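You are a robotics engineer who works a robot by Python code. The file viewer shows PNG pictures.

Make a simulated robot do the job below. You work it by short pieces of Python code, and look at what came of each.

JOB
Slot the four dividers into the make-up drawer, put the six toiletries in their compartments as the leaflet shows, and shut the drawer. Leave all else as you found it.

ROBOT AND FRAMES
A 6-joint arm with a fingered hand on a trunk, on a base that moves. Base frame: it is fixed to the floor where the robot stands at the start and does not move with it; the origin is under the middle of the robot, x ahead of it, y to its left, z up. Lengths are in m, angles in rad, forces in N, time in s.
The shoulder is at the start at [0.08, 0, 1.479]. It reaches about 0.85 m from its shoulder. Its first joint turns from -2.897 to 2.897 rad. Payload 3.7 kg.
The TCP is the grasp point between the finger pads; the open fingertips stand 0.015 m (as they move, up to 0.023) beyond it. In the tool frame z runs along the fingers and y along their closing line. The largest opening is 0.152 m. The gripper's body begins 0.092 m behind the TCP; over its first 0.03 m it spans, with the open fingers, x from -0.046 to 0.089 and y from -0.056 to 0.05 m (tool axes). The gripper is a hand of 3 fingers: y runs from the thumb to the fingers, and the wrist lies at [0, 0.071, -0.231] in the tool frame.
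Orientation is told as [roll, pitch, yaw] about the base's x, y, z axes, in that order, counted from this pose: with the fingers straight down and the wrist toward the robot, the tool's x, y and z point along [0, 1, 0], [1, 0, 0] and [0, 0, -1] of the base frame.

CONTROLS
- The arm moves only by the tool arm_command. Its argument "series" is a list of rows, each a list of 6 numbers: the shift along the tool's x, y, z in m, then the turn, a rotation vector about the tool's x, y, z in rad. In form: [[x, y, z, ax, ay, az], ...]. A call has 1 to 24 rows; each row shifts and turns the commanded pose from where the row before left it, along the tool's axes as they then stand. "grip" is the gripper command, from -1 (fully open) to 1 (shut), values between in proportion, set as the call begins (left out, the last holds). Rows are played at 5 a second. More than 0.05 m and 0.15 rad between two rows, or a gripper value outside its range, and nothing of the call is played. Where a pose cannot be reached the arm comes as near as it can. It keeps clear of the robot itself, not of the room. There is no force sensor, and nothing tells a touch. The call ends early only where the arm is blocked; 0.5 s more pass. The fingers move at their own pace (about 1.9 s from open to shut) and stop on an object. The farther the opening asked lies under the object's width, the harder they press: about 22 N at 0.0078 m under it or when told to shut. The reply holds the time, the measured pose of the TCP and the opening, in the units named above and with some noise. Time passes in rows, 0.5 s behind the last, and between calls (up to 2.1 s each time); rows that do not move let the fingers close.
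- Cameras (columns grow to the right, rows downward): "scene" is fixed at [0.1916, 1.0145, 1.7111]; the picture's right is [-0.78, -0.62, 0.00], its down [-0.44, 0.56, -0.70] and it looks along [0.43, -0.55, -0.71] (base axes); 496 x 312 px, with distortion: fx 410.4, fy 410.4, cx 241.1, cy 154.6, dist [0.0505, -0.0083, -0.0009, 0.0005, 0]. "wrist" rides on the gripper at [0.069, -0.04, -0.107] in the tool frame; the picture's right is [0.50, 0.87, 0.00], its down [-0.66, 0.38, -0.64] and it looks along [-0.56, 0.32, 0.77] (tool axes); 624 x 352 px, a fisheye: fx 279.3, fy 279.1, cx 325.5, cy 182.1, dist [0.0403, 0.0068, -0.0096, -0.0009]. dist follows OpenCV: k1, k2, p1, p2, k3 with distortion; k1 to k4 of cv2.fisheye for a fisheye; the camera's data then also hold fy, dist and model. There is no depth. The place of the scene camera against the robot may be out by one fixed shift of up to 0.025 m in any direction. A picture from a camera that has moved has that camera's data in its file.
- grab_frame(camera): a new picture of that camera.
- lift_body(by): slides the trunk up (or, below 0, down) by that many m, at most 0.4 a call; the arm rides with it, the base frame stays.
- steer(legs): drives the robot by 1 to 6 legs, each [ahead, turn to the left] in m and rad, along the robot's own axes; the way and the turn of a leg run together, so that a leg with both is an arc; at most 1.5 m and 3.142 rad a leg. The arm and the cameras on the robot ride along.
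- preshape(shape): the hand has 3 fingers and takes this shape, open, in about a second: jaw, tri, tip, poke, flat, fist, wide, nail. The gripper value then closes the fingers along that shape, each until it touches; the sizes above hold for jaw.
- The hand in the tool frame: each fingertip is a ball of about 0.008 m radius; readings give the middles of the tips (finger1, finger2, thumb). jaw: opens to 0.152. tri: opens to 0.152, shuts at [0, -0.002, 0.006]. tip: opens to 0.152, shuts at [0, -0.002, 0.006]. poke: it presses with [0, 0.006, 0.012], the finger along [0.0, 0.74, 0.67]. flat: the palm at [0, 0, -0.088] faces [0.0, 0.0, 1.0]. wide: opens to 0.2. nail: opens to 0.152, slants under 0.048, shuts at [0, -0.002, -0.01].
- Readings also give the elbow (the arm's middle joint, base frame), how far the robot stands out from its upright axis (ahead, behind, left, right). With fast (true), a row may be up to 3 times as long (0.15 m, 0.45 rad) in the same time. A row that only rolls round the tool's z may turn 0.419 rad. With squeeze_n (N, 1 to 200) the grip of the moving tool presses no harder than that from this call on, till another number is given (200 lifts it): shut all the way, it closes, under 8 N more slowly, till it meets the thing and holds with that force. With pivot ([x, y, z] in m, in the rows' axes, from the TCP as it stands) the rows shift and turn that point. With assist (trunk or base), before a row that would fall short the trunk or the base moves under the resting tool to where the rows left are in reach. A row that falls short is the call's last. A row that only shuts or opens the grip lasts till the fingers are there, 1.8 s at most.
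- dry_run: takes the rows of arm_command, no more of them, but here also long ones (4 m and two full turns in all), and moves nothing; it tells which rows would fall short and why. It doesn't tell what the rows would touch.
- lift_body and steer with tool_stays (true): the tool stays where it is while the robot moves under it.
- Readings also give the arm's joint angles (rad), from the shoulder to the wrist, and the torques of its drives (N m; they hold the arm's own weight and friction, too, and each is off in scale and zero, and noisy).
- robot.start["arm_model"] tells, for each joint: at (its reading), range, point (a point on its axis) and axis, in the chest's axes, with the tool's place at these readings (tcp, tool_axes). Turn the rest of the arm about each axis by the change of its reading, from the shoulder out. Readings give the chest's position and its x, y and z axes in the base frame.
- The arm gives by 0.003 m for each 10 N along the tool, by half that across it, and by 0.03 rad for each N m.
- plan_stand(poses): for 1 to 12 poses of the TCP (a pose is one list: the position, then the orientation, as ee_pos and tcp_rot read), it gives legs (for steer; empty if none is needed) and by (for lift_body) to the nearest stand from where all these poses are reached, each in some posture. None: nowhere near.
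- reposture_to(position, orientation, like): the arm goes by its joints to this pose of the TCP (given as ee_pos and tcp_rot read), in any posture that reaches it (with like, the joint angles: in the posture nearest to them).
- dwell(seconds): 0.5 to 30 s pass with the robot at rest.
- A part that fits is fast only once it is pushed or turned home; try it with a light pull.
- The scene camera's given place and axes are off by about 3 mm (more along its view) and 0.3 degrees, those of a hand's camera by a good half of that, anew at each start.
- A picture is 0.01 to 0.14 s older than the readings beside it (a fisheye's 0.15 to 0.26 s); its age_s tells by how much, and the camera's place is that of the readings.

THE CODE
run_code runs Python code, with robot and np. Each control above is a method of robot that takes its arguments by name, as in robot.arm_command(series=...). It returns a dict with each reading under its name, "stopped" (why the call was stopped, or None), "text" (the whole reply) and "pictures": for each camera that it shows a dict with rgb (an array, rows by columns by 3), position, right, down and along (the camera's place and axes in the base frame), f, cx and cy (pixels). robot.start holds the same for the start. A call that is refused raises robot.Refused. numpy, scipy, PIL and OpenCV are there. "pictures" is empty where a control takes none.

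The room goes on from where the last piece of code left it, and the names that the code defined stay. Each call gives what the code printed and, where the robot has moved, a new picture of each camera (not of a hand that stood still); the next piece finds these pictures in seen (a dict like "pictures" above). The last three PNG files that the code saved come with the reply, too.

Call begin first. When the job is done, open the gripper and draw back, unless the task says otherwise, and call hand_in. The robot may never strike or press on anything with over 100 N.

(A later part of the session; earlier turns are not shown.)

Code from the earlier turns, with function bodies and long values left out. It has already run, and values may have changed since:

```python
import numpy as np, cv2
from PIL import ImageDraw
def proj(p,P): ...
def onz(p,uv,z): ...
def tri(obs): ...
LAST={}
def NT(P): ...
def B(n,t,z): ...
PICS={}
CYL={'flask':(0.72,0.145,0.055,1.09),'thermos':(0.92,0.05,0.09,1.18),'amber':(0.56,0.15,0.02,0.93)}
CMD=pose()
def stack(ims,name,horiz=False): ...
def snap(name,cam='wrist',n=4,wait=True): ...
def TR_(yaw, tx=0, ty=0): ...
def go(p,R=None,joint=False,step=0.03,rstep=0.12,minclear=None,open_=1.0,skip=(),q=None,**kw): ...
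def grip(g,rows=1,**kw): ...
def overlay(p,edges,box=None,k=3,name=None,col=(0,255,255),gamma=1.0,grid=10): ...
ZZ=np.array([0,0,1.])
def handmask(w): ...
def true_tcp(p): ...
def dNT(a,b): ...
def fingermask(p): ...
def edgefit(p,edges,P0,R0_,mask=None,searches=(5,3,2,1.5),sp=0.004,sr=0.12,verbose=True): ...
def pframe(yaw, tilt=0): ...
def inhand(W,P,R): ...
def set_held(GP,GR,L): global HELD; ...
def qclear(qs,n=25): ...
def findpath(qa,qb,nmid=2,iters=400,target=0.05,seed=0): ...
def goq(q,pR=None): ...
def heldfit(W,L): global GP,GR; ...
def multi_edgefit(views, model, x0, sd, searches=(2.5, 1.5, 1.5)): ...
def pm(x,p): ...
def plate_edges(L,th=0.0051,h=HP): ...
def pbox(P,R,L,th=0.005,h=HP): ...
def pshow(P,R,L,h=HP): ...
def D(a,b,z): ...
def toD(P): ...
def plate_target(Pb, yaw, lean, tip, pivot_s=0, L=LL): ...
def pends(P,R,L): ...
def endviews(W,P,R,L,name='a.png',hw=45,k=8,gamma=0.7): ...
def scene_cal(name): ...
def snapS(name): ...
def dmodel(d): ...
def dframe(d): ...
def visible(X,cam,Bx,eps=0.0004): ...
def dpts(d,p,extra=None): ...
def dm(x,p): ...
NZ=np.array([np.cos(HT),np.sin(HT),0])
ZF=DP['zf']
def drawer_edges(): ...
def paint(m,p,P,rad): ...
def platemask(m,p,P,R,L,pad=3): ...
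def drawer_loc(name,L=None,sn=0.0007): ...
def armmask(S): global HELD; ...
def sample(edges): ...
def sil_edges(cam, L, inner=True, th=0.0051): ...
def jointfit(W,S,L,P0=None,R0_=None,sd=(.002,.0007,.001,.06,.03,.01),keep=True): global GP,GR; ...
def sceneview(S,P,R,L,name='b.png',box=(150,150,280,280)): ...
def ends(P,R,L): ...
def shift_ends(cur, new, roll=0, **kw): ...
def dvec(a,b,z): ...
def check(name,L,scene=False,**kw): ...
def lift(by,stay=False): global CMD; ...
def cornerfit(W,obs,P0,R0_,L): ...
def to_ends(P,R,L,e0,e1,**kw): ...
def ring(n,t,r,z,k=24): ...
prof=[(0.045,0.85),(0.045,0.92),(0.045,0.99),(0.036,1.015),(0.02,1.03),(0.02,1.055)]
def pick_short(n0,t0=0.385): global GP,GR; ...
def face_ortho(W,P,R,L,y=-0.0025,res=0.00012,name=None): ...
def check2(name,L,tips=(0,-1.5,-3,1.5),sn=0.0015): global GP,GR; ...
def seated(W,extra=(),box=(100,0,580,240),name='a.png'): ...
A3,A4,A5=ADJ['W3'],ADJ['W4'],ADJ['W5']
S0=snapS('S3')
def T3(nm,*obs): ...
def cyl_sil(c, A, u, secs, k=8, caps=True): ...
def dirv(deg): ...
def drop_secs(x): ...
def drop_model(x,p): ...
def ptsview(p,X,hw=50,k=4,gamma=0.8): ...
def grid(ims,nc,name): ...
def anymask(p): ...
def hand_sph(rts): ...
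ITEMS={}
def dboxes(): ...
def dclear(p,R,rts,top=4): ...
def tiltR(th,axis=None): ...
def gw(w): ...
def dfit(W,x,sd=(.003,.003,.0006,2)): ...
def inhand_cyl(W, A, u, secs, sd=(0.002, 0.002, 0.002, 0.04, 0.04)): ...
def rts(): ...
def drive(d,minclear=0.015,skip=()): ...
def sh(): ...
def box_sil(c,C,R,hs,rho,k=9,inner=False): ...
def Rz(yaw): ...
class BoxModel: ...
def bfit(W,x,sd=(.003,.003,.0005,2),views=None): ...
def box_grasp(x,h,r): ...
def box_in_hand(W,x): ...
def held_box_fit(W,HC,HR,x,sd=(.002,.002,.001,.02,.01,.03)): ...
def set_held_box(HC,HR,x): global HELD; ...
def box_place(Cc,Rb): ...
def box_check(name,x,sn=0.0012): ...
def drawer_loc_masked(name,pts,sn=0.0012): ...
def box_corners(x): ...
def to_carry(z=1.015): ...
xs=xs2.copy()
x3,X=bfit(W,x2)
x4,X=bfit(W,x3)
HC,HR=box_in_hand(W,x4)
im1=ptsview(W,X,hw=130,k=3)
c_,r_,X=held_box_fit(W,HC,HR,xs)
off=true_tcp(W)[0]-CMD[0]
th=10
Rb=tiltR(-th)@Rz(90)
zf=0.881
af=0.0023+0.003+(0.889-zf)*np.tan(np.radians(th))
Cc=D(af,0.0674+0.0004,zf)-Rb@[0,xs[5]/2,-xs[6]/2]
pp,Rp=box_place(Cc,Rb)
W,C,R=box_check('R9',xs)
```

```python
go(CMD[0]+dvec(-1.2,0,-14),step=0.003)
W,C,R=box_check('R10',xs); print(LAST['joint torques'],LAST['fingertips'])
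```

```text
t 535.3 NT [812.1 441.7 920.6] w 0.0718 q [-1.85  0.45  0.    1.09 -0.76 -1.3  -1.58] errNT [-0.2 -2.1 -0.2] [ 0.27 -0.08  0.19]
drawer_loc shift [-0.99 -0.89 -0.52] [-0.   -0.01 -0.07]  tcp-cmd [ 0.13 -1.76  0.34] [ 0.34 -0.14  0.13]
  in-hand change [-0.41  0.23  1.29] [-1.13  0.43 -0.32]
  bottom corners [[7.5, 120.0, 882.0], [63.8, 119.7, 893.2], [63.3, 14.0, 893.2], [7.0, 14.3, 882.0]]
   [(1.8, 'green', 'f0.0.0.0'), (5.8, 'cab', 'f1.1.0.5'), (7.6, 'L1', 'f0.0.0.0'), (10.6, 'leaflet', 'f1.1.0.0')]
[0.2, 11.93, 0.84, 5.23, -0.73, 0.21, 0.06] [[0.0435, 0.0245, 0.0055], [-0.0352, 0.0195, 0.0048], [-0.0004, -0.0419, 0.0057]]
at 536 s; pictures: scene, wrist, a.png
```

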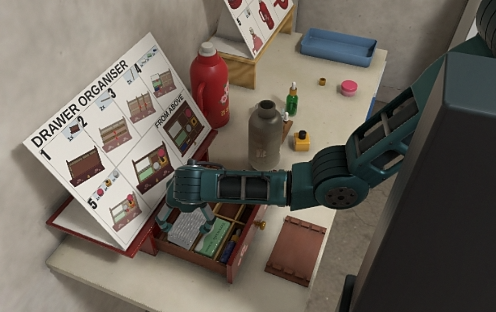

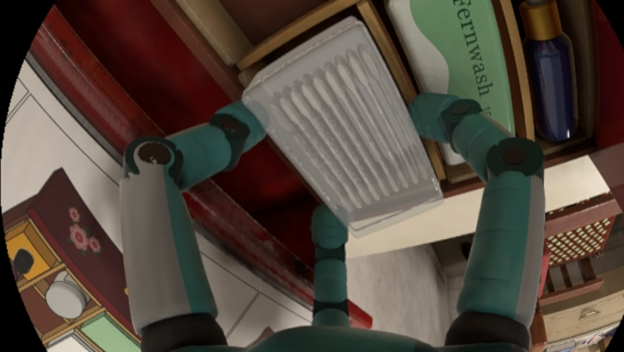

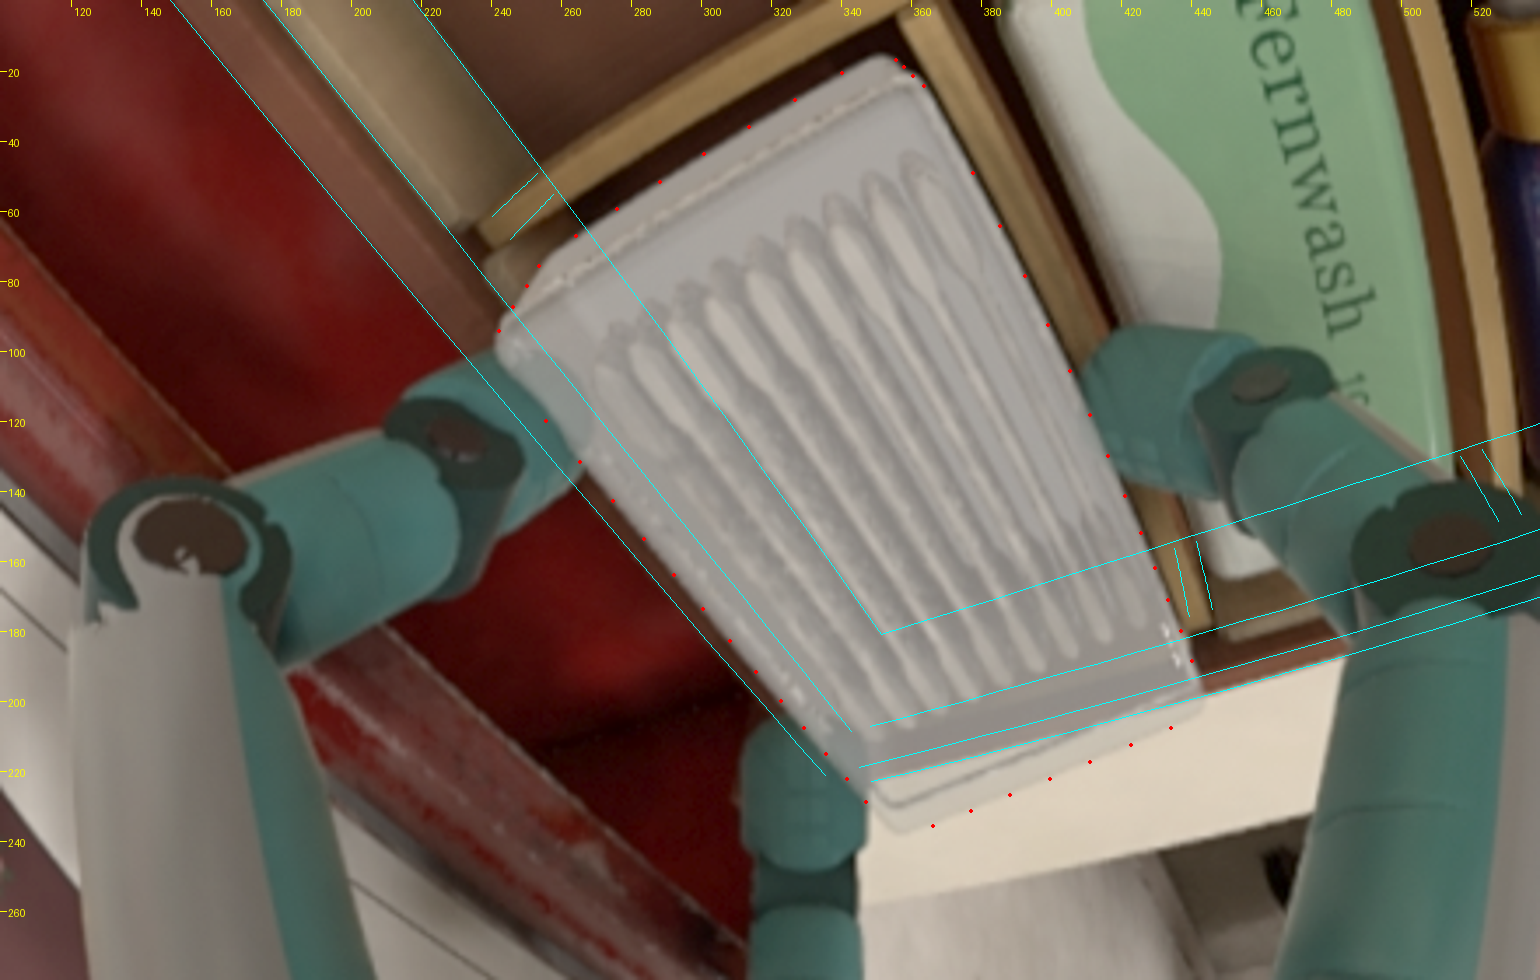

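```python
go(CMD[0]+dvec(0,0.3,-1.2),step=0.001)
grip(gw(0.077),rows=3); grip(gw(0.083),rows=3); HELD=None
W=snap('R11'); im1=overlay(W,[],(150,0,520,280),2.2,gamma=0.7,grid=0)
go(CMD[0]+dvec(-2,0,12),step=0.004)
go(CMD[0]+dvec(-12,0,25),step=0.01)
snap('R12'); xs2=np.r_[NT(D(0.0356,0.0674,ZF)),90,xs[4:]]
W=drawer_loc_masked('R12',box_corners(xs2)); xs2,X=bfit(W,xs2,sd=(.002,.002,.003,2)); print(toD(B(*xs2[:3])),xs2[3])
grid([im1,ptsview(W,X,hw=130,k=3.2)],2,'a.png')
```

```text
t 536.2 NT [812.5 442.4 919. ] w 0.0718 q [-1.85  0.45  0.    1.08 -0.76 -1.3  -1.58] errNT [ 0.2 -1.7 -0.6] [ 0.27 -0.08  0.19]
grip -0.013157894736842035 w 0.0746 [[0.0423, 0.024, 0.0071], [-0.0361, 0.0209, 0.0048], [0.0007, -0.0451, 0.0062]] None
grip -0.09210526315789491 w 0.0837 [[0.0428, 0.0251, 0.0063], [-0.043, 0.0249, 0.0064], [0.0001, -0.0502, 0.0057]] None
t 540.7 NT [807.6 443.4 930.7] w 0.0837 q [-1.86  0.44  0.    1.15 -0.75 -1.34 -1.62] errNT [-2.7 -0.8 -0.9] [ 0.27 -0.08  0.19]
t 541.7 NT [796.1 443.6 955.6] w 0.0839 q [-1.87  0.39  0.    1.32 -0.74 -1.44 -1.7 ] errNT [-2.1 -0.5 -1. ] [ 0.27 -0.08  0.19]
drawer_loc shift [-0.35  1.06 -1.33] [0.01 0.01 0.01]  tcp-cmd [-0.92 -0.42 -0.59] [ 0.22 -0.14  0.18]
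[0.0359 0.0684 0.8634] 87.20961849622758
at 542 s; pictures: scene, wrist, a.png
```

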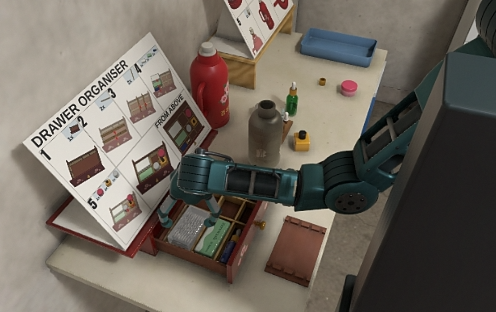

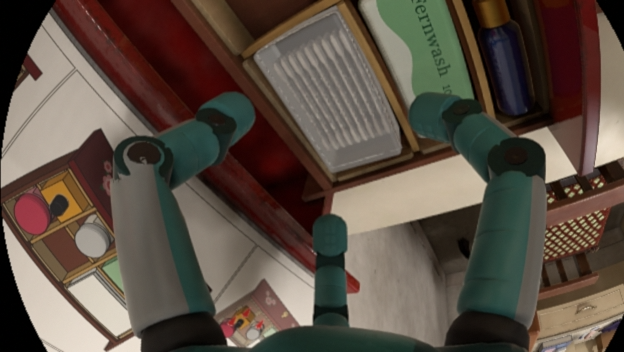

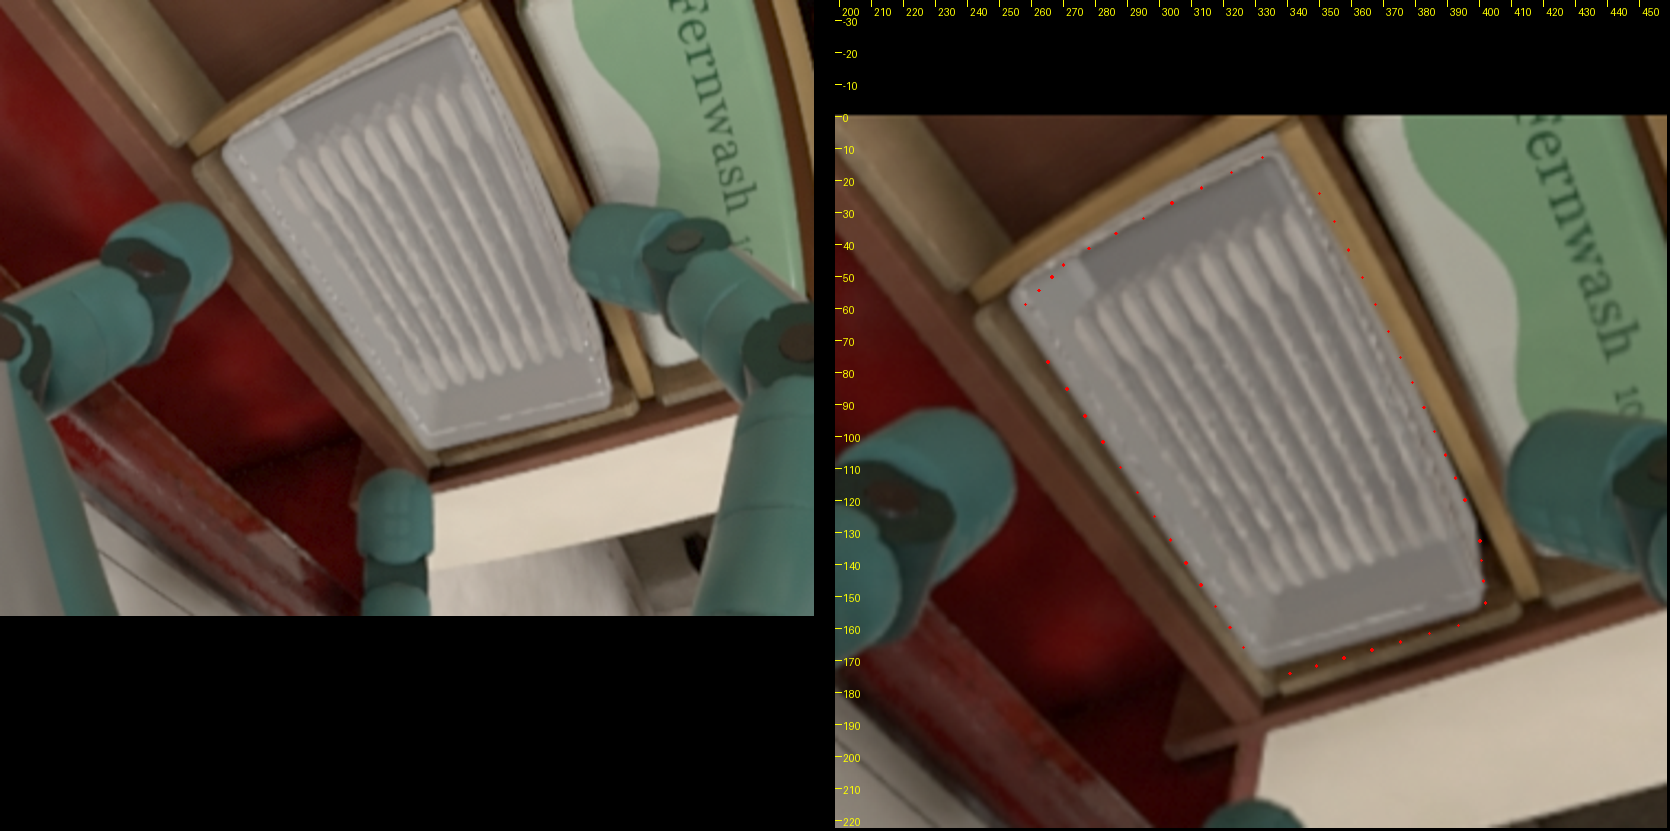

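```python
ITEMS['swab']=np.array([0.005,0.066,0.011,0.121,ZF,0.90]); print(prof)
go(CMD[0]+dvec(-50,0,45),TR_(120),step=0.02,minclear=0.01)
to_carry()
drive(sh()[1]+0.08)
grip(gw(0.09))
go(B(0.545,-0.30,1.0),TR_(110),minclear=0.015); snap('T0')
go(B(0.568,-0.253,0.96),TR_(110),minclear=0.015); snap('T1')
stack([overlay(PICS[k],[],None,2,gamma=0.8,grid=20) for k in('T0','T1')],'a.png')
```

```text
[(0.045, 0.85), (0.045, 0.92), (0.045, 0.99), (0.036, 1.015), (0.02, 1.03), (0.02, 1.055)]
t 543.4 NT [ 746.8  443.7 1001.5] w 0.0839 q [-1.88  0.38  0.    1.56 -0.7  -1.73 -1.93] errNT [-1.5 -0.7 -0.1] [-0.14 -0.34 -0.18]
t 545.4 NT [ 578.4  329.1 1015.8] w 0.0839 q [-1.64 -0.15  0.    2.29 -0.63 -1.74 -2.26] errNT [-1.6 -0.9  0.8] [-0.02 -0.08 -0.23]
t 546.8 NT [ 543.6  217.3 1015.3] w 0.0835 q [-1.16 -0.15  0.    2.29 -0.54 -1.66 -2.4 ] errNT [-1.3 -0.2  0.3] [-0.07  0.04  0.27]
drive clearance ('amber', 0.05)
base NT [0.324 0.002] head(table) deg -88.0 chest [ 0.3293 -0.0005  1.4779] tcp [ 0.5578 -0.2308  1.0148]
[-1.16 -0.15  0.    2.29 -0.55 -1.65 -2.4 ]
grip -0.18421052631578938 w 0.0893 [[0.0462, 0.0263, 0.0053], [-0.0455, 0.0261, 0.0062], [-0.0006, -0.0533, 0.0059]] None
t 552.2 NT [ 544.4 -300.8 1001.4] w 0.0898 q [-0.85 -0.11  0.    2.19 -0.34 -1.46 -2.67] errNT [-0.6 -0.8  1.4] [ 0.13 -0.02 -0.2 ]
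t 553.6 NT [ 568.1 -252.6  958.9] w 0.0898 q [-1.08 -0.16  0.    2.08 -0.48 -1.39 -2.41] errNT [ 0.1  0.4 -1.1] [-0.11 -0.04 -0.15]
at 554 s; pictures: scene, wrist, a.png
```

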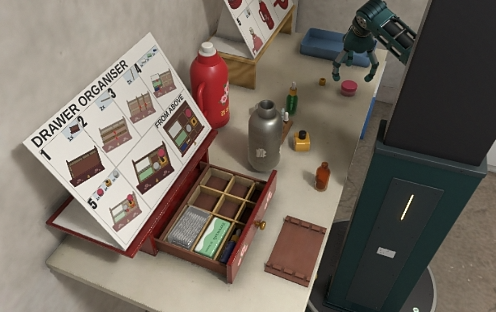

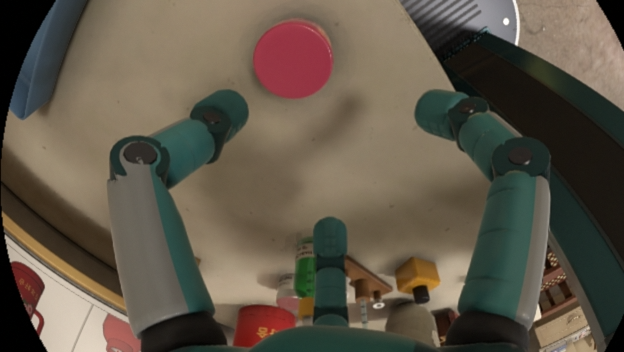

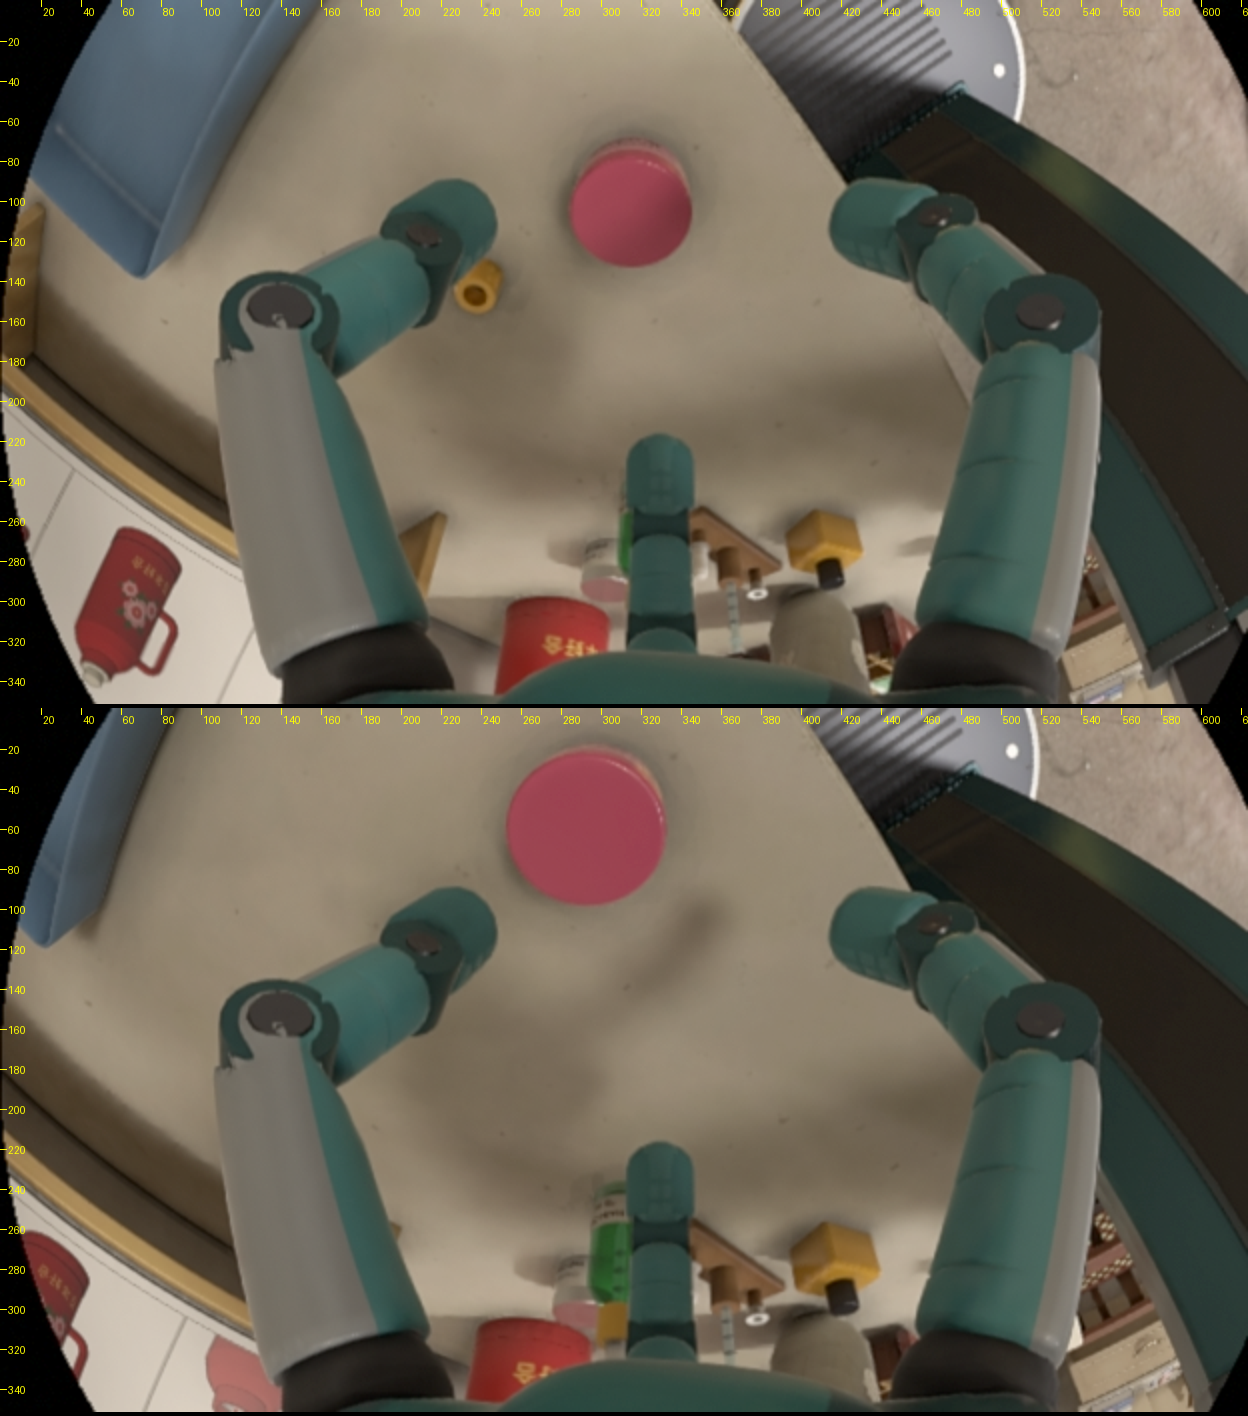

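```python
def jar_pts(c,A,u,rb,hl,rl,H,side=True):
    # A bottom centre, u axis; body radius rb, lid from hl to H with radius rl
    d=c-A; dp=d-(d@u)*u; L=np.linalg.norm(dp); e1=dp/L; e2=np.cross(u,e1); X=[];Dv=[]
    def arc(s,r,angs):
        for a in angs: X.append(A+u*s+r*(np.cos(a)*e1+np.sin(a)*e2)); Dv.append(-np.sin(a)*e1+np.cos(a)*e2)
    arc(H-0.0007,rl-0.0003,np.pi+np.linspace(-1.6,1.6,17)); arc(0.0007,rb-0.0003,np.linspace(-0.9,0.9,7))
    if side:
        ca=min(rl/L,0.9); sa=np.sqrt(1-ca**2)
        for sg in(-1,1):
            for s in np.linspace(hl+0.002,H-0.002,3): X.append(A+u*s+rl*(ca*e1+sg*sa*e2)); Dv.append(u)
        arc(hl,rl,np.linspace(-0.9,0.9,5))
    return np.array(X),np.array(Dv)
jar_model=lambda x,p: jar_pts(p['position'],B(x[0],x[1],x[2]),ZZ,*x[3:7])
for k in ('T0','T1'): print(NT(onz(PICS[k],{'T0':(315,106),'T1':(292.5,61)}[k],0.885)))
T3('pink',(PICS['T0'],(315,106.5)),(PICS['T1'],(292.3,61)),(S0,(348.7,84)))
vs=[(p,anymask(p)) for p in (PICS['T0'],PICS['T1'],S0,A4,A3)]
X0_,_=tri([(PICS['T0'],(315,106.5)),(PICS['T1'],(292.3,61)),(S0,(348.7,84))]); n_,t_,z_=NT(X0_)
xp=multi_edgefit(vs[:4],jar_model,np.array([n_,t_,0.848,0.025,z_-0.848-0.012,0.026,z_-0.848]),[.003,.003,.0005,.002,.004,.002,.003],searches=(4,3,2,1.5)); print(np.round(xp,4))
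grid([ptsview(p_,jar_model(xp,p_)[0],hw=hw,k=260/hw) for (p_,_),hw in zip(vs,(45,55,16,30,25))],3,'a.png')
```

```text
[ 0.5661 -0.2917  0.885 ]
[ 0.5663 -0.2917  0.885 ]
pink [ 568.2 -290.9  882.1] [array([-1.1,  0.1]), array([-0.7,  1.5]), array([0.5, 0.2])]
[ 0.568  -0.2903  0.8481  0.026   0.0239  0.0268  0.0347]
at 554 s; pictures: a.png
```

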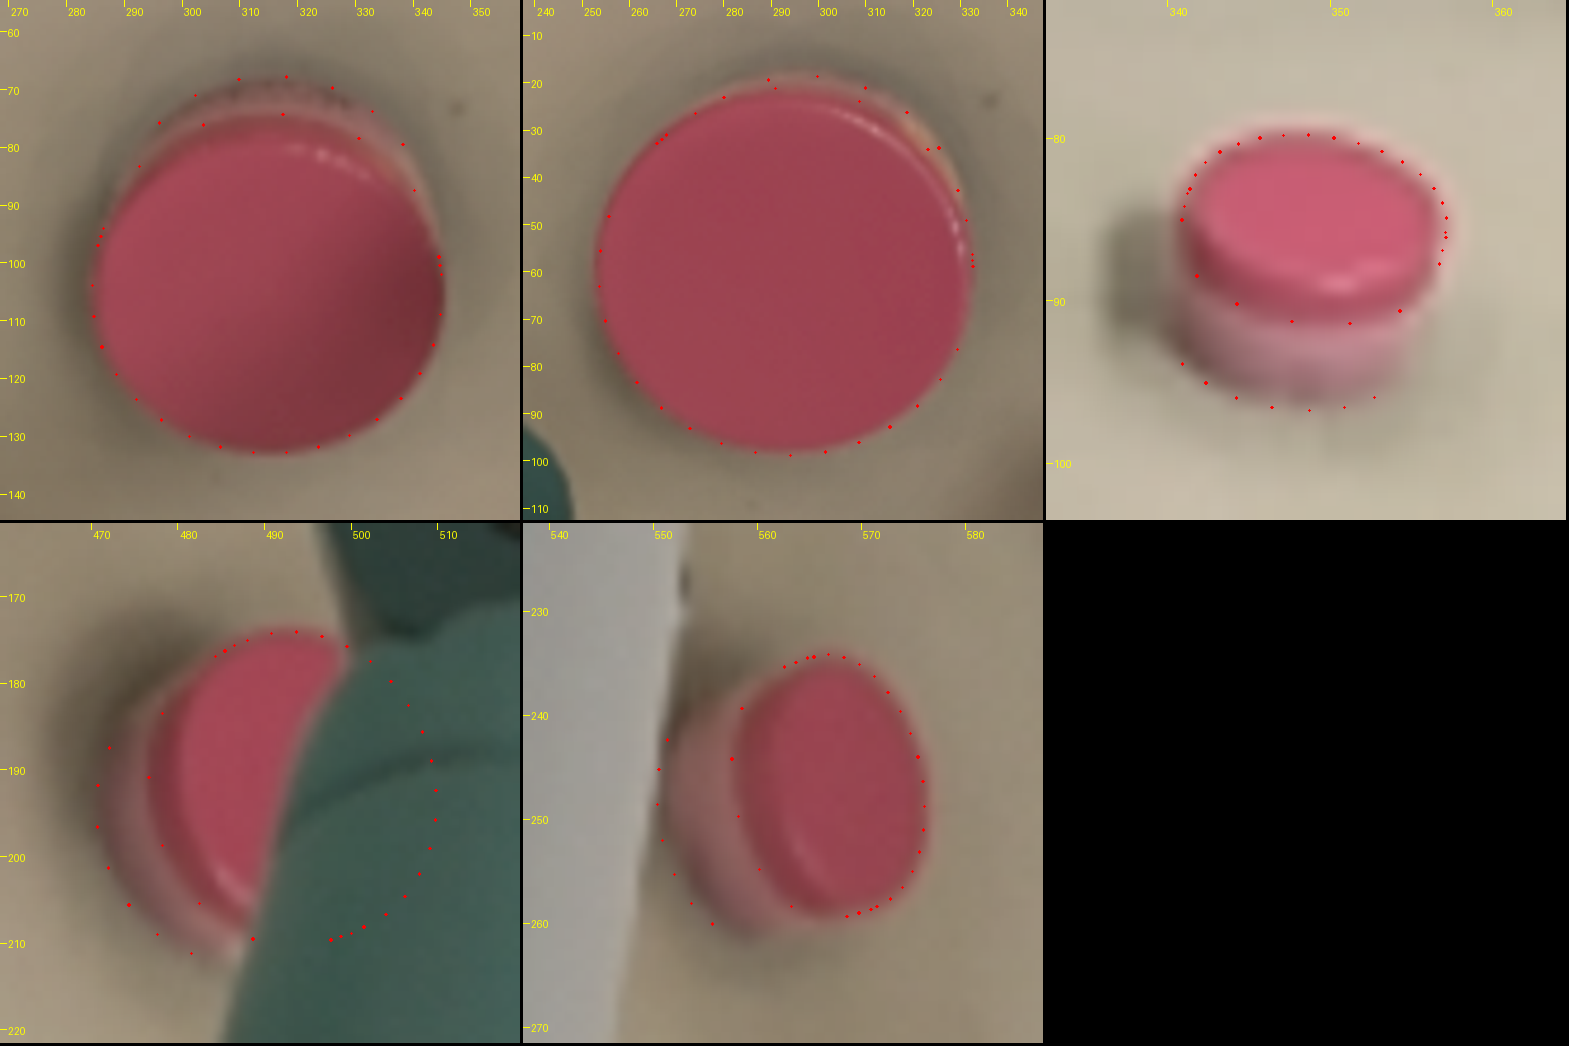

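```python
CYL['pink']=(xp[0],xp[1],0.028,0.884)
HJ=np.array([0,0,0.034])  # jar bottom centre in the tool frame
for yaw in (105,120,135):
  for tl,tf_ in ((0,0),(5,0),(5,4),(8,4)):
    Rt=tiltR(-tf_)@tiltR(-tl,NZ)@TR_(yaw); p=D(0.0356,-0.0947,0.878)-Rt@HJ
    print(yaw,tl,tf_,dclear(p,Rt,0.033,4))
grip(gw(0.070))
p=B(xp[0],xp[1],0.848+0.034)
go(p+[0,0,0.035],TR_(110),step=0.02,minclear=0.005,skip=('pink',))
def jfit(W,x,sd=(.003,.003,.0005)):
    m=lambda y,p: jar_model(np.r_[y,x[3:]],p)
    y=multi_edgefit([(W,fingermask(W))],m,x[:3],sd,searches=(4,3,2,1.5)); return np.r_[y,x[3:]],m(y,W)[0]
W=snap('T2'); x2,X=jfit(W,xp); off=true_tcp(W)[0]-CMD[0]; print(np.round(x2[:3],4),NT(off))
go(B(x2[0],x2[1],0.882)-off*[1,1,0.5],step=0.008)
W=snap('T3'); x3,X=jfit(W,x2); tp,tR=true_tcp(W); print(np.round(x3[:3],4),tR.T@(B(*x3[:3])-tp)*1000)
ptsview(W,X,hw=120,k=4).save('a.png')
```

```text
105 0 0 [(-5.2, 'cab', 'f1.2.0.0'), (-2.5, 'drawer0', 'f2.0.0.0'), (2.0, 'drawer3', 'f2.0.0.0'), (4.6, 'drawer14', 'f1.0.0.0')]
105 5 0 [(-5.6, 'cab', 'f1.2.0.0'), (0.8, 'drawer0', 'f2.0.0.0'), (2.8, 'drawer8', 'f1.0.0.0'), (3.6, 'drawer14', 'f1.0.0.0')]
105 5 4 [(-0.1, 'cab', 'f1.2.0.0'), (1.3, 'drawer0', 'f2.0.0.0'), (3.7, 'L1', 'f0.0.0.0'), (5.3, 'drawer8', 'f1.0.0.0')]
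105 8 4 [(-0.3, 'cab', 'f1.2.0.0'), (3.1, 'L1', 'f0.0.0.0'), (3.4, 'drawer0', 'f2.0.0.0'), (4.1, 'drawer8', 'f1.0.0.0')]
120 0 0 [(-1.5, 'drawer0', 'f2.0.0.0'), (2.0, 'drawer3', 'f2.0.0.0'), (6.6, 'cab', 'f2.2.0.0'), (7.0, 'L1', 'f0.0.0.0')]
120 5 0 [(2.0, 'drawer0', 'f2.0.0.0'), (4.3, 'S1', 'f1.0.0.0'), (4.7, 'drawer3', 'f2.0.0.0'), (6.4, 'cab', 'f1.2.0.0')]
120 5 4 [(3.0, 'drawer0', 'f2.0.0.0'), (4.4, 'L1', 'f0.0.0.0'), (5.4, 'S1', 'f1.0.0.0'), (5.9, 'drawer3', 'f2.0.0.0')]
120 8 4 [(3.7, 'S1', 'f1.0.0.0'), (4.3, 'L1', 'f0.0.0.0'), (5.1, 'drawer0', 'f2.0.0.0'), (7.6, 'drawer3', 'f2.0.0.0')]
135 0 0 [(-5.2, 'cab', 'f2.2.0.0'), (2.1, 'drawer0', 'f2.0.0.0'), (3.1, 'drawer3', 'f2.0.0.0'), (4.6, 'drawer14', 'f2.0.0.0')]
135 5 0 [(-3.8, 'cab', 'f2.2.0.0'), (4.0, 'S1', 'f1.0.0.0'), (5.4, 'drawer0', 'f2.0.0.0'), (5.8, 'drawer14', 'f2.0.0.0')]
135 5 4 [(2.5, 'cab', 'f2.1.0.8'), (4.6, 'S1', 'f1.0.0.0'), (5.3, 'L1', 'f0.0.0.0'), (6.5, 'drawer0', 'f2.0.0.0')]
135 8 4 [(2.8, 'S1', 'f1.0.0.0'), (3.0, 'cab', 'f2.1.0.8'), (5.6, 'L1', 'f0.0.0.0'), (8.5, 'drawer0', 'f2.0.0.0')]
grip 0.07894736842105254 w 0.0688 [[0.0376, 0.0207, 0.006], [-0.0369, 0.0208, 0.0062], [0.0002, -0.0425, 0.0062]] None
t 556.5 NT [ 567.7 -291.3  917.8] w 0.0702 q [-0.94 -0.12  0.    1.88 -0.42 -1.19 -2.47] errNT [-0.3 -1.   0.8] [ 0.02 -0.06 -0.15]
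[ 0.569  -0.2908  0.8486] [0.0009 0.0002 0.0008]
t 558.4 NT [ 567.  -290.8  881.6] w 0.0702 q [-0.94 -0.12  0.    1.74 -0.45 -1.07 -2.4 ] errNT [-1.1  0.3  0. ] [-0.02  0.06 -0.15]
[ 0.5673 -0.2902  0.8485] [ 0.7643 -0.4558 33.4042]
at 559 s; pictures: scene, wrist, a.png
```

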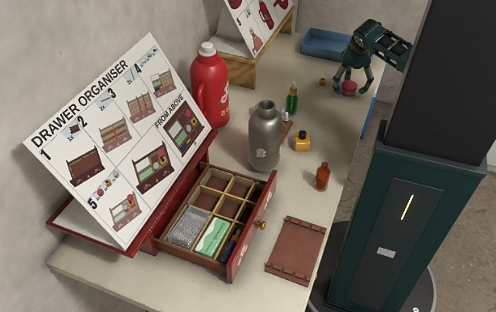

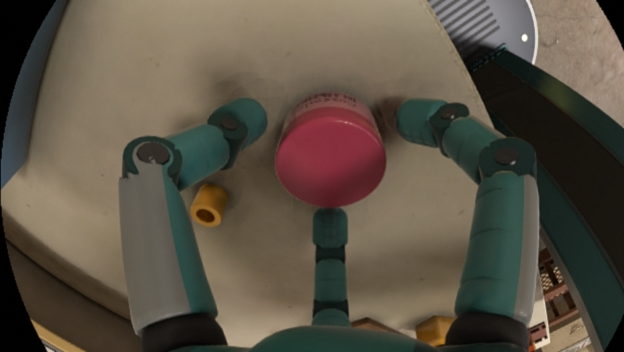

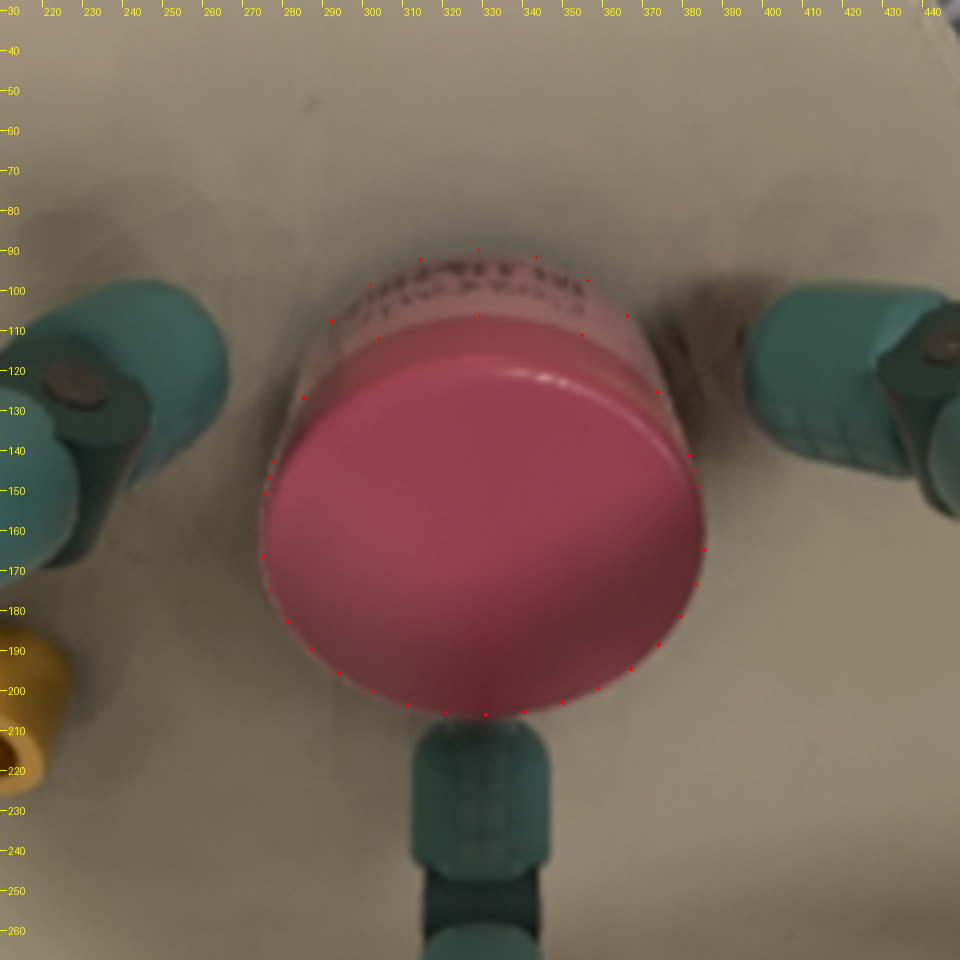

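```python
def held_jar_fit(W,A,u,x,sd=(.002,.002,.001,.015,.015)):
    tp,tR=true_tcp(W); Hh=x[6]
    def tf(y):
        v=u+np.r_[y[3:5],0]; v/=np.linalg.norm(v); return A+y[:3]+(Hh-0.007)*(u-v),v
    def m(y,p):
        a,v=tf(y); return jar_pts(p['position'],tp+tR@a,tR@v,*x[3:7])
    y=multi_edgefit([(W,fingermask(W))],m,np.zeros(5),sd,searches=(4,3,2,1.5)); print('  in-hand change',np.round(y[:3]*1000,2),np.round(np.degrees(y[3:]),2))
    return (*tf(y),m(y,W)[0])
grip(gw(0.056),rows=3,squeeze_n=14)
grip(gw(0.044),rows=5)
W=snap('T4'); x4,X=jfit(W,x3); tp,tR=true_tcp(W); HA,HU=tR.T@(B(*x4[:3])-tp),tR.T@ZZ; print(HA,HU); im1=ptsview(W,X,hw=110,k=3.5)
go(CMD[0]+[0,0,0.012],step=0.003)
W=snap('T5'); a_,u_,X=held_jar_fit(W,HA,HU,xp); print(LAST['fingertips'],LAST['gripper_width'])
grid([im1,ptsview(W,X,hw=110,k=3.5)],2,'a.png')
```

```text
grip 0.26315789473684204 w 0.0558 [[0.0318, 0.0182, 0.0059], [-0.0311, 0.0171, 0.0058], [0.0003, -0.0359, 0.0058]] None
grip 0.42105263157894735 w 0.0486 [[0.028, 0.0156, 0.0056], [-0.0282, 0.0161, 0.0053], [-0.0001, -0.0307, 0.006]] None
[0.0001 0.0013 0.033 ] [-0.0005 -0.0008 -1.    ]
t 563.5 NT [ 567.3 -291.2  894.3] w 0.0486 q [-0.94 -0.12  0.    1.79 -0.44 -1.11 -2.42] errNT [-0.8 -0.1  0.7] [-0.13  0.02 -0.15]
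  in-hand change [ 0.02 -0.12 -0.06] [ 0.38 -0.29]
[[0.028, 0.0156, 0.0056], [-0.0282, 0.0161, 0.0053], [-0.0001, -0.0307, 0.006]] 0.0486
at 564 s; pictures: scene, wrist, a.png
```

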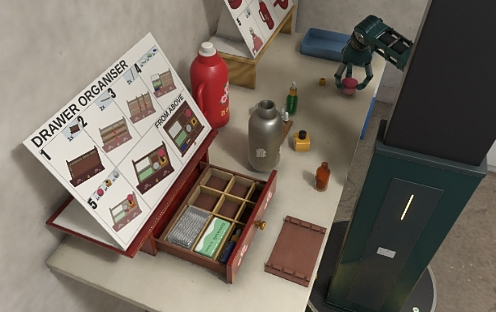

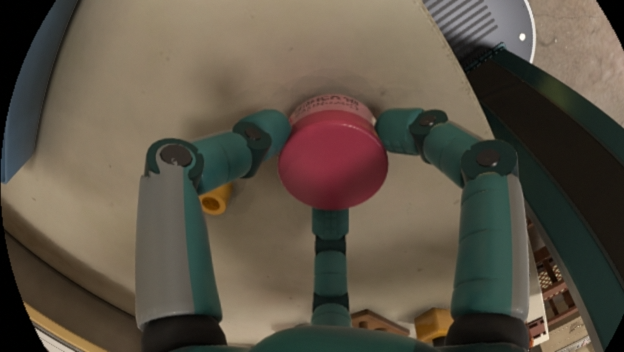

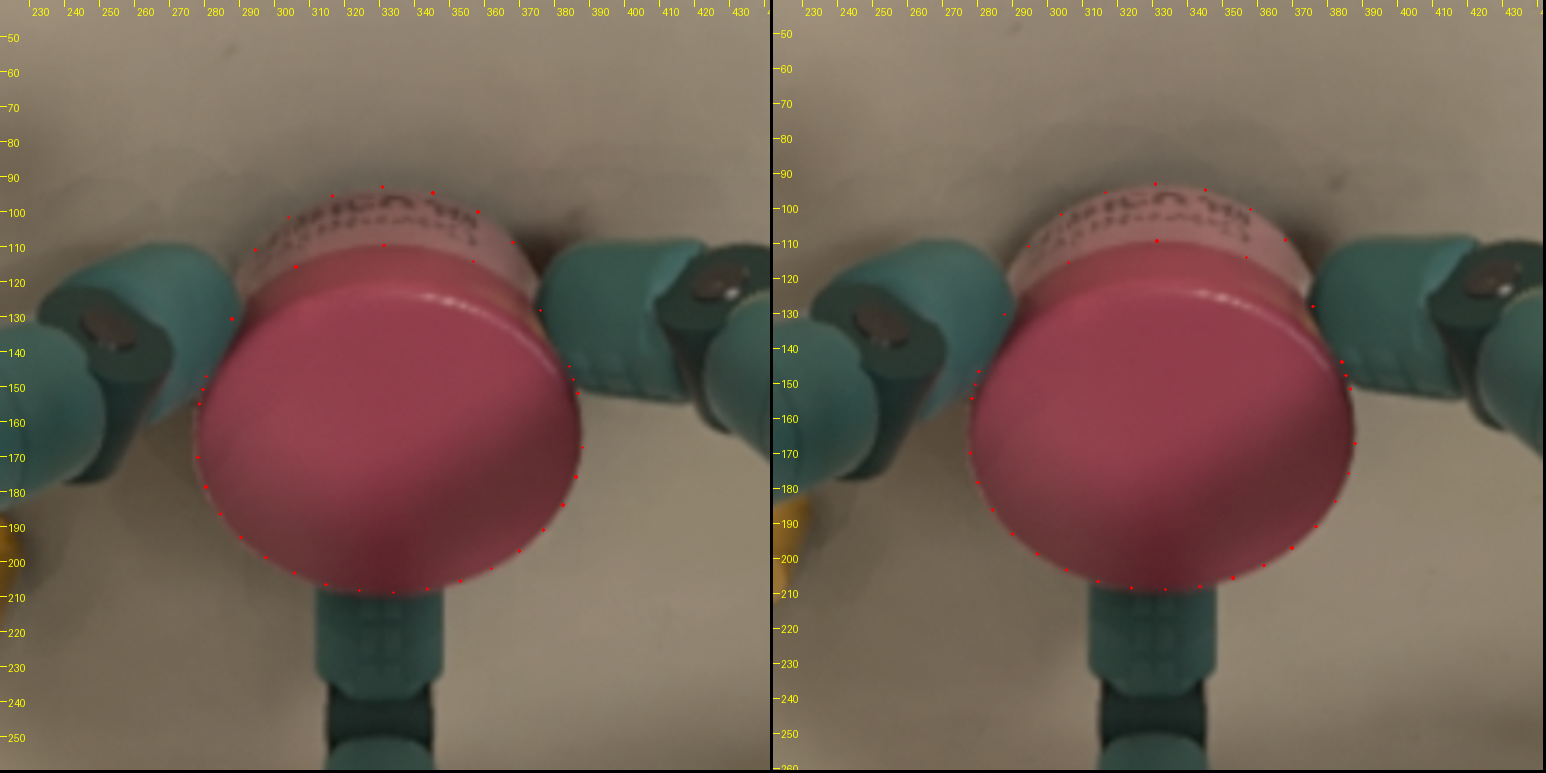

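```python
CYL.pop('pink')
def set_held_jar(A,u,x):
    global HELD
    P=[A+u*0.008+(x[5]-0.008)*np.array([np.cos(a),np.sin(a),0]) for a in np.linspace(0,2*np.pi,9)[:-1]]; HELD=(np.array(P),np.full(8,0.011))
set_held_jar(HA,HU,xp)
go(B(0.56,-0.28,0.96),step=0.02)
go(B(0.55,sh()[1]-0.15,1.02),TR_(105),minclear=0.012)
W=snap('T6'); held_jar_fit(W,HA,HU,xp)
drive(sh()[1]-0.36)
Rp=tiltR(-3)@tiltR(-6,NZ)@TR_(122)
def jar_target(a,b,zb,Rp,HA,HU):
    # centre the jar over the height where it meets the walls
    C=D(a,b,zb); u=Rp@HU; C=C-(u-ZZ*u[2])*(0.889-zb)*0.5; return C-Rp@HA
pp=jar_target(0.0356,-0.0947,0.879,Rp,HA,HU)
for dz,d_ in ((0.1,(-40,40)),(0.06,(-15,15)),(0.03,(-4,3)),(0.012,(0,0)),(0,(0,0))): print(dz,dclear(pp+[0,0,dz]+dvec(*d_,0),Rp,rts(),5))
go(B(0.58,0.33,1.02),TR_(118),minclear=0.015)
go(B(0.70,0.36,1.01),TR_(122),minclear=0.015)
go(pp+[0,0,0.09]+dvec(-40,40,0),Rp,minclear=0.012)
go(pp+[0,0,0.06]+dvec(-15,15,0),Rp,step=0.02,minclear=0.01)
go(pp+[0,0,0.03]+dvec(-4,3,0),Rp,step=0.012,minclear=0.004,skip=('drawer',))
def jar_check(name,x,sn=0.0012,box=(100,0,540,280)):
    snap(name); p=PICS[name]; tp,tR=true_tcp(p)
    W=drawer_loc_masked(name,[tp+tR@(HA+HU*s+x[5]*np.array([np.cos(a),np.sin(a),0])) for s in(0,x[6]) for a in np.linspace(0,6.28,16)],sn)
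    a_,u_,X=held_jar_fit(W,HA,HU,x); tp,tR=true_tcp(W); A=tp+tR@a_; u=tR@u_
    print('  bottom',np.round(toD(A)*1000,1),'top',np.round(toD(A+u*x[6])*1000,1),' (by grip)',np.round(toD(tp+tR@HA)*1000,1)); print('  ',dclear(tp,tR,rts(),5))
    im=overlay(W,drawer_edges(),box,3.5,gamma=0.7,grid=20); d=ImageDraw.Draw(im)
    for q in proj(W,X):
        a,b=(q+.5-np.array(box[:2]))*3.5; d.ellipse([a-1.5,b-1.5,a+1.5,b+1.5],fill=(255,0,0))
    im.save('a.png'); return W,A,u
W,A,u=jar_check('T7',xp)
```

```text
t 565.2 NT [ 558.2 -279.8  960. ] w 0.0486 q [-0.96 -0.15  0.    2.06 -0.41 -1.35 -2.52] errNT [-1.8  0.2  0. ] [-0.15 -0.11 -0.15]
t 566.2 NT [ 548.4 -230.  1020.6] w 0.0488 q [-1.15 -0.17  0.    2.33 -0.54 -1.68 -2.41] errNT [-1.6 -0.7  0.6] [ 0.16 -0.14 -0.02]
  in-hand change [-0.17 -0.21  0.08] [ 0.45 -0.81]
drive clearance ('amber', 0.032)
base NT [0.314 0.436] head(table) deg -87.9 chest [0.3158 0.4376 1.4764] tcp [0.5352 0.2113 1.0218]
[-1.15 -0.17  0.    2.33 -0.54 -1.68 -2.41]
0.1 [(46.3, 'flask', 'cam'), (76.4, 'cab', 'f1.0.0.0'), (81.5, 'panel', 'f0.0.0.0'), (89.3, 'leaflet', 'f1.0.0.0'), (99.1, 'swab', 'f1.0.0.0')]
0.06 [(24.2, 'flask', 'cam'), (37.6, 'cab', 'f1.0.0.0'), (47.8, 'leaflet', 'f1.0.0.0'), (64.6, 'drawer14', 'f1.0.0.0'), (64.9, 'drawer0', 'f2.0.0.0')]
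0.03 [(16.5, 'flask', 'cam'), (21.7, 'cab', 'f1.1.0.3'), (25.9, 'leaflet', 'f2.0.0.0'), (32.7, 'drawer0', 'f2.0.0.0'), (33.3, 'drawer14', 'f1.0.0.0')]
0.012 [(13.0, 'cab', 'f1.1.0.8'), (14.6, 'drawer0', 'f2.0.0.0'), (15.6, 'flask', 'cam'), (16.6, 'S1', 'f1.0.0.0'), (17.3, 'L1', 'f0.0.0.0')]
0 [(3.8, 'drawer0', 'f2.0.0.0'), (4.6, 'S1', 'f1.0.0.0'), (5.3, 'L1', 'f0.0.0.0'), (6.2, 'drawer3', 'f2.0.0.0'), (9.5, 'drawer8', 'f1.0.0.0')]
t 572.0 NT [ 581.2  329.  1018.3] w 0.0485 q [-1.69 -0.12  0.    2.27 -0.68 -1.82 -2.19] errNT [ 1.2 -1.  -1.7] [-0.33  0.15 -0.01]
t 573.6 NT [ 699.5  359.4 1009.2] w 0.0487 q [-1.71  0.2   0.    1.85 -0.65 -1.71 -2.15] errNT [-0.6 -0.6 -0.8] [ 0.11 -0.06  0.17]
t 574.9 NT [761.1 321.7 999.9] w 0.0488 q [-1.66  0.32  0.    1.6  -0.72 -1.52 -2.12] errNT [-1.4 -1.8 -2. ] [-0.04 -0.09  0.24]
t 576.0 NT [787.6 297.7 971.2] w 0.0488 q [-1.59  0.38  0.    1.4  -0.71 -1.37 -2.08] errNT [ 0.2 -0.7 -0.7] [ 0.2  -0.15  0.21]
t 577.0 NT [798.6 285.  941.9] w 0.049 q [-1.56  0.41  0.    1.23 -0.73 -1.25 -2.01] errNT [ 0.3 -1.2 -0. ] [ 0.2  -0.15  0.21]
drawer_loc shift [-0.2   0.12  0.51] [ 0.02 -0.05  0.02]  tcp-cmd [ 0.45 -0.82 -1.4 ] [ 0.1  -0.13  0.31]
  in-hand change [ 0.46 -0.81 -1.85] [0.47 0.06]
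  bottom [ 32.5 -93.6 909.5] top [ 30.4 -90.2 944. ]  (by grip) [ 32.4 -93.  907.6]
   [(15.6, 'flask', 'cam'), (21.2, 'cab', 'f1.1.0.3'), (26.1, 'leaflet', 'f2.0.0.2'), (31.1, 'drawer0', 'f2.0.0.0'), (32.1, 'drawer14', 'f1.0.0.0')]
at 578 s; pictures: scene, wrist, a.png
```

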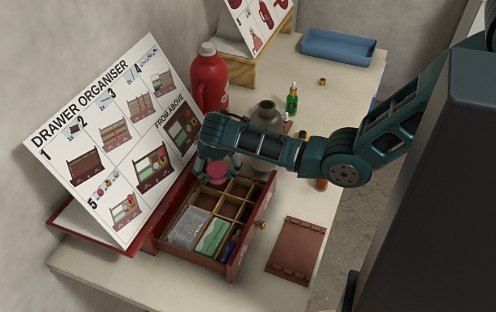

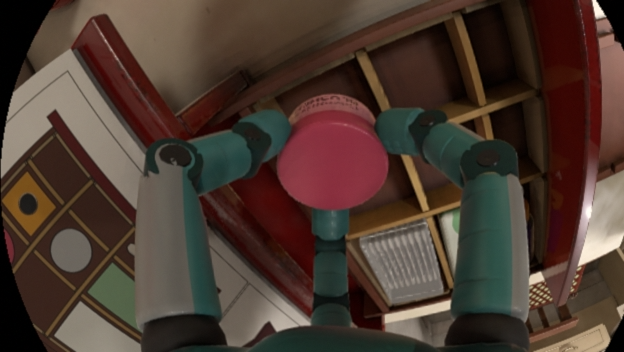

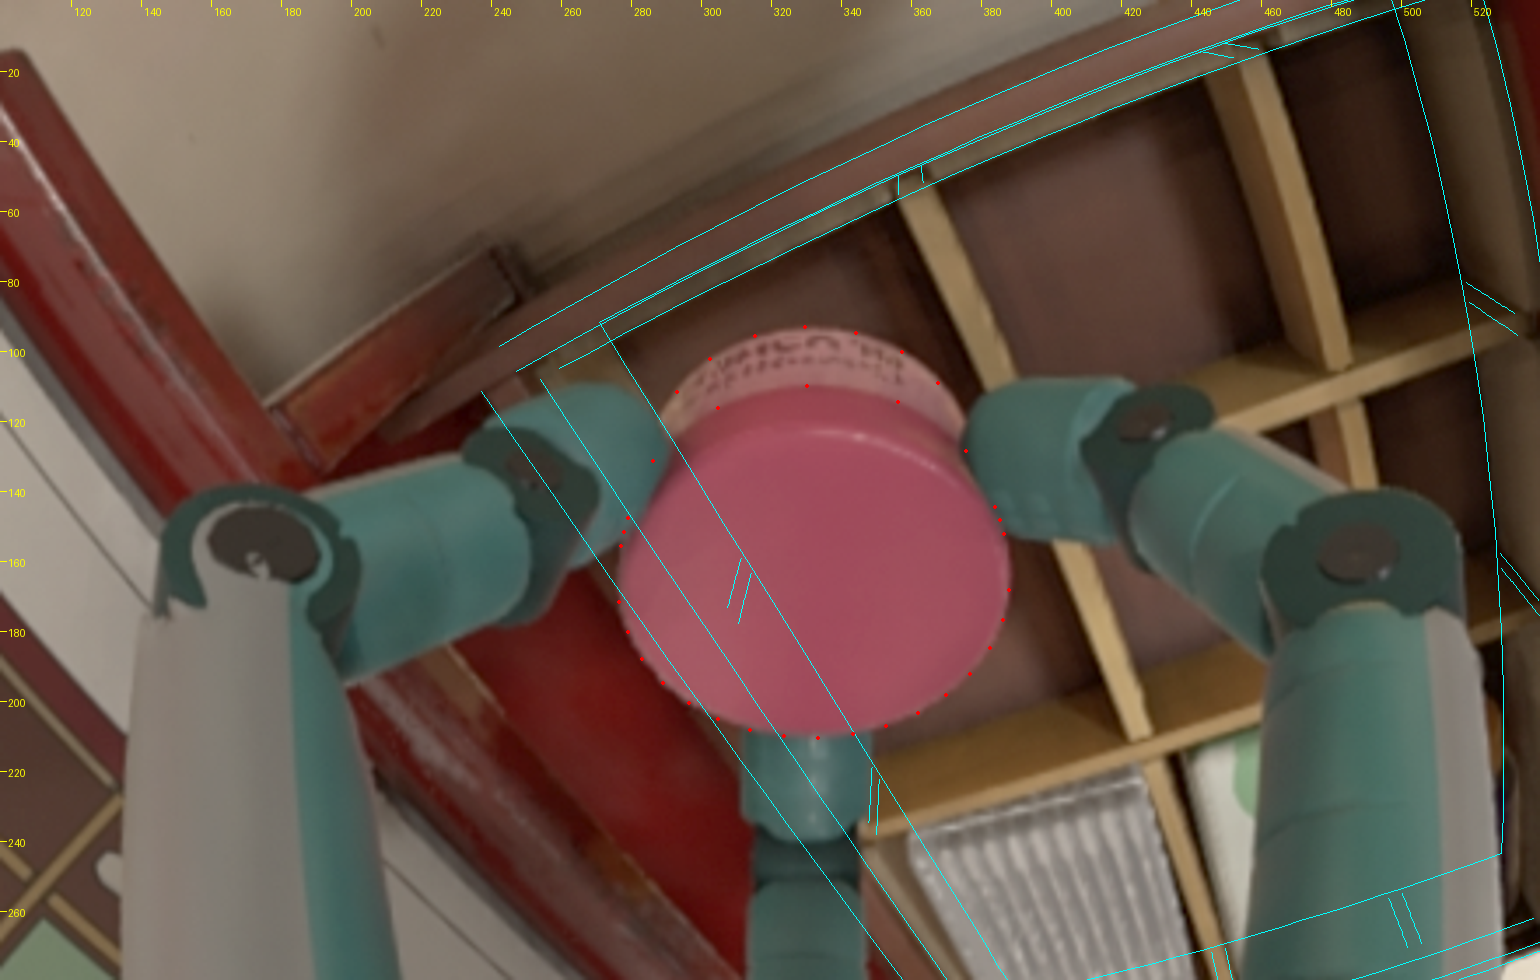

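```python
go(CMD[0]+dvec(3.4,-2.0,-12),step=0.005)
go(CMD[0]+dvec(0,0,-14),step=0.003)
W,A,u=jar_check('T8',xp); print(LAST['joint torques'],LAST['fingertips'])
```

```text
t 578.7 NT [801.7 283.5 929.1] w 0.049 q [-1.56  0.42  0.    1.16 -0.74 -1.21 -1.97] errNT [-0.  -0.7 -0.8] [ 0.08 -0.08  0.25]
t 580.2 NT [802.4 282.3 915.5] w 0.049 q [-1.56  0.43  0.    1.1  -0.75 -1.17 -1.93] errNT [ 0.7 -2.  -0.4] [ 0.05 -0.04  0.24]
drawer_loc shift [-1.65  0.18 -0.12] [0.04 0.01 0.07]  tcp-cmd [ 0.29 -1.3  -1.19] [ 0.22 -0.27  0.29]
  in-hand change [ 0.49 -0.7  -1.55] [-0.06  0.16]
  bottom [ 35.6 -96.2 883.4] top [ 33.6 -92.6 917.9]  (by grip) [ 35.7 -95.4 881.8]
   [(6.1, 'drawer0', 'f2.0.0.0'), (7.7, 'S1', 'f1.0.0.0'), (7.9, 'L1', 'f0.0.0.0'), (8.9, 'drawer3', 'f2.0.0.0'), (11.1, 'cab', 'f2.1.0.8')]
[0.09, 11.88, 0.61, 5.24, -0.75, 0.23, -0.01] [[0.0283, 0.0159, 0.0054], [-0.0281, 0.0162, 0.0059], [-0.0001, -0.0307, 0.006]]
at 581 s; pictures: scene, wrist, a.png
```

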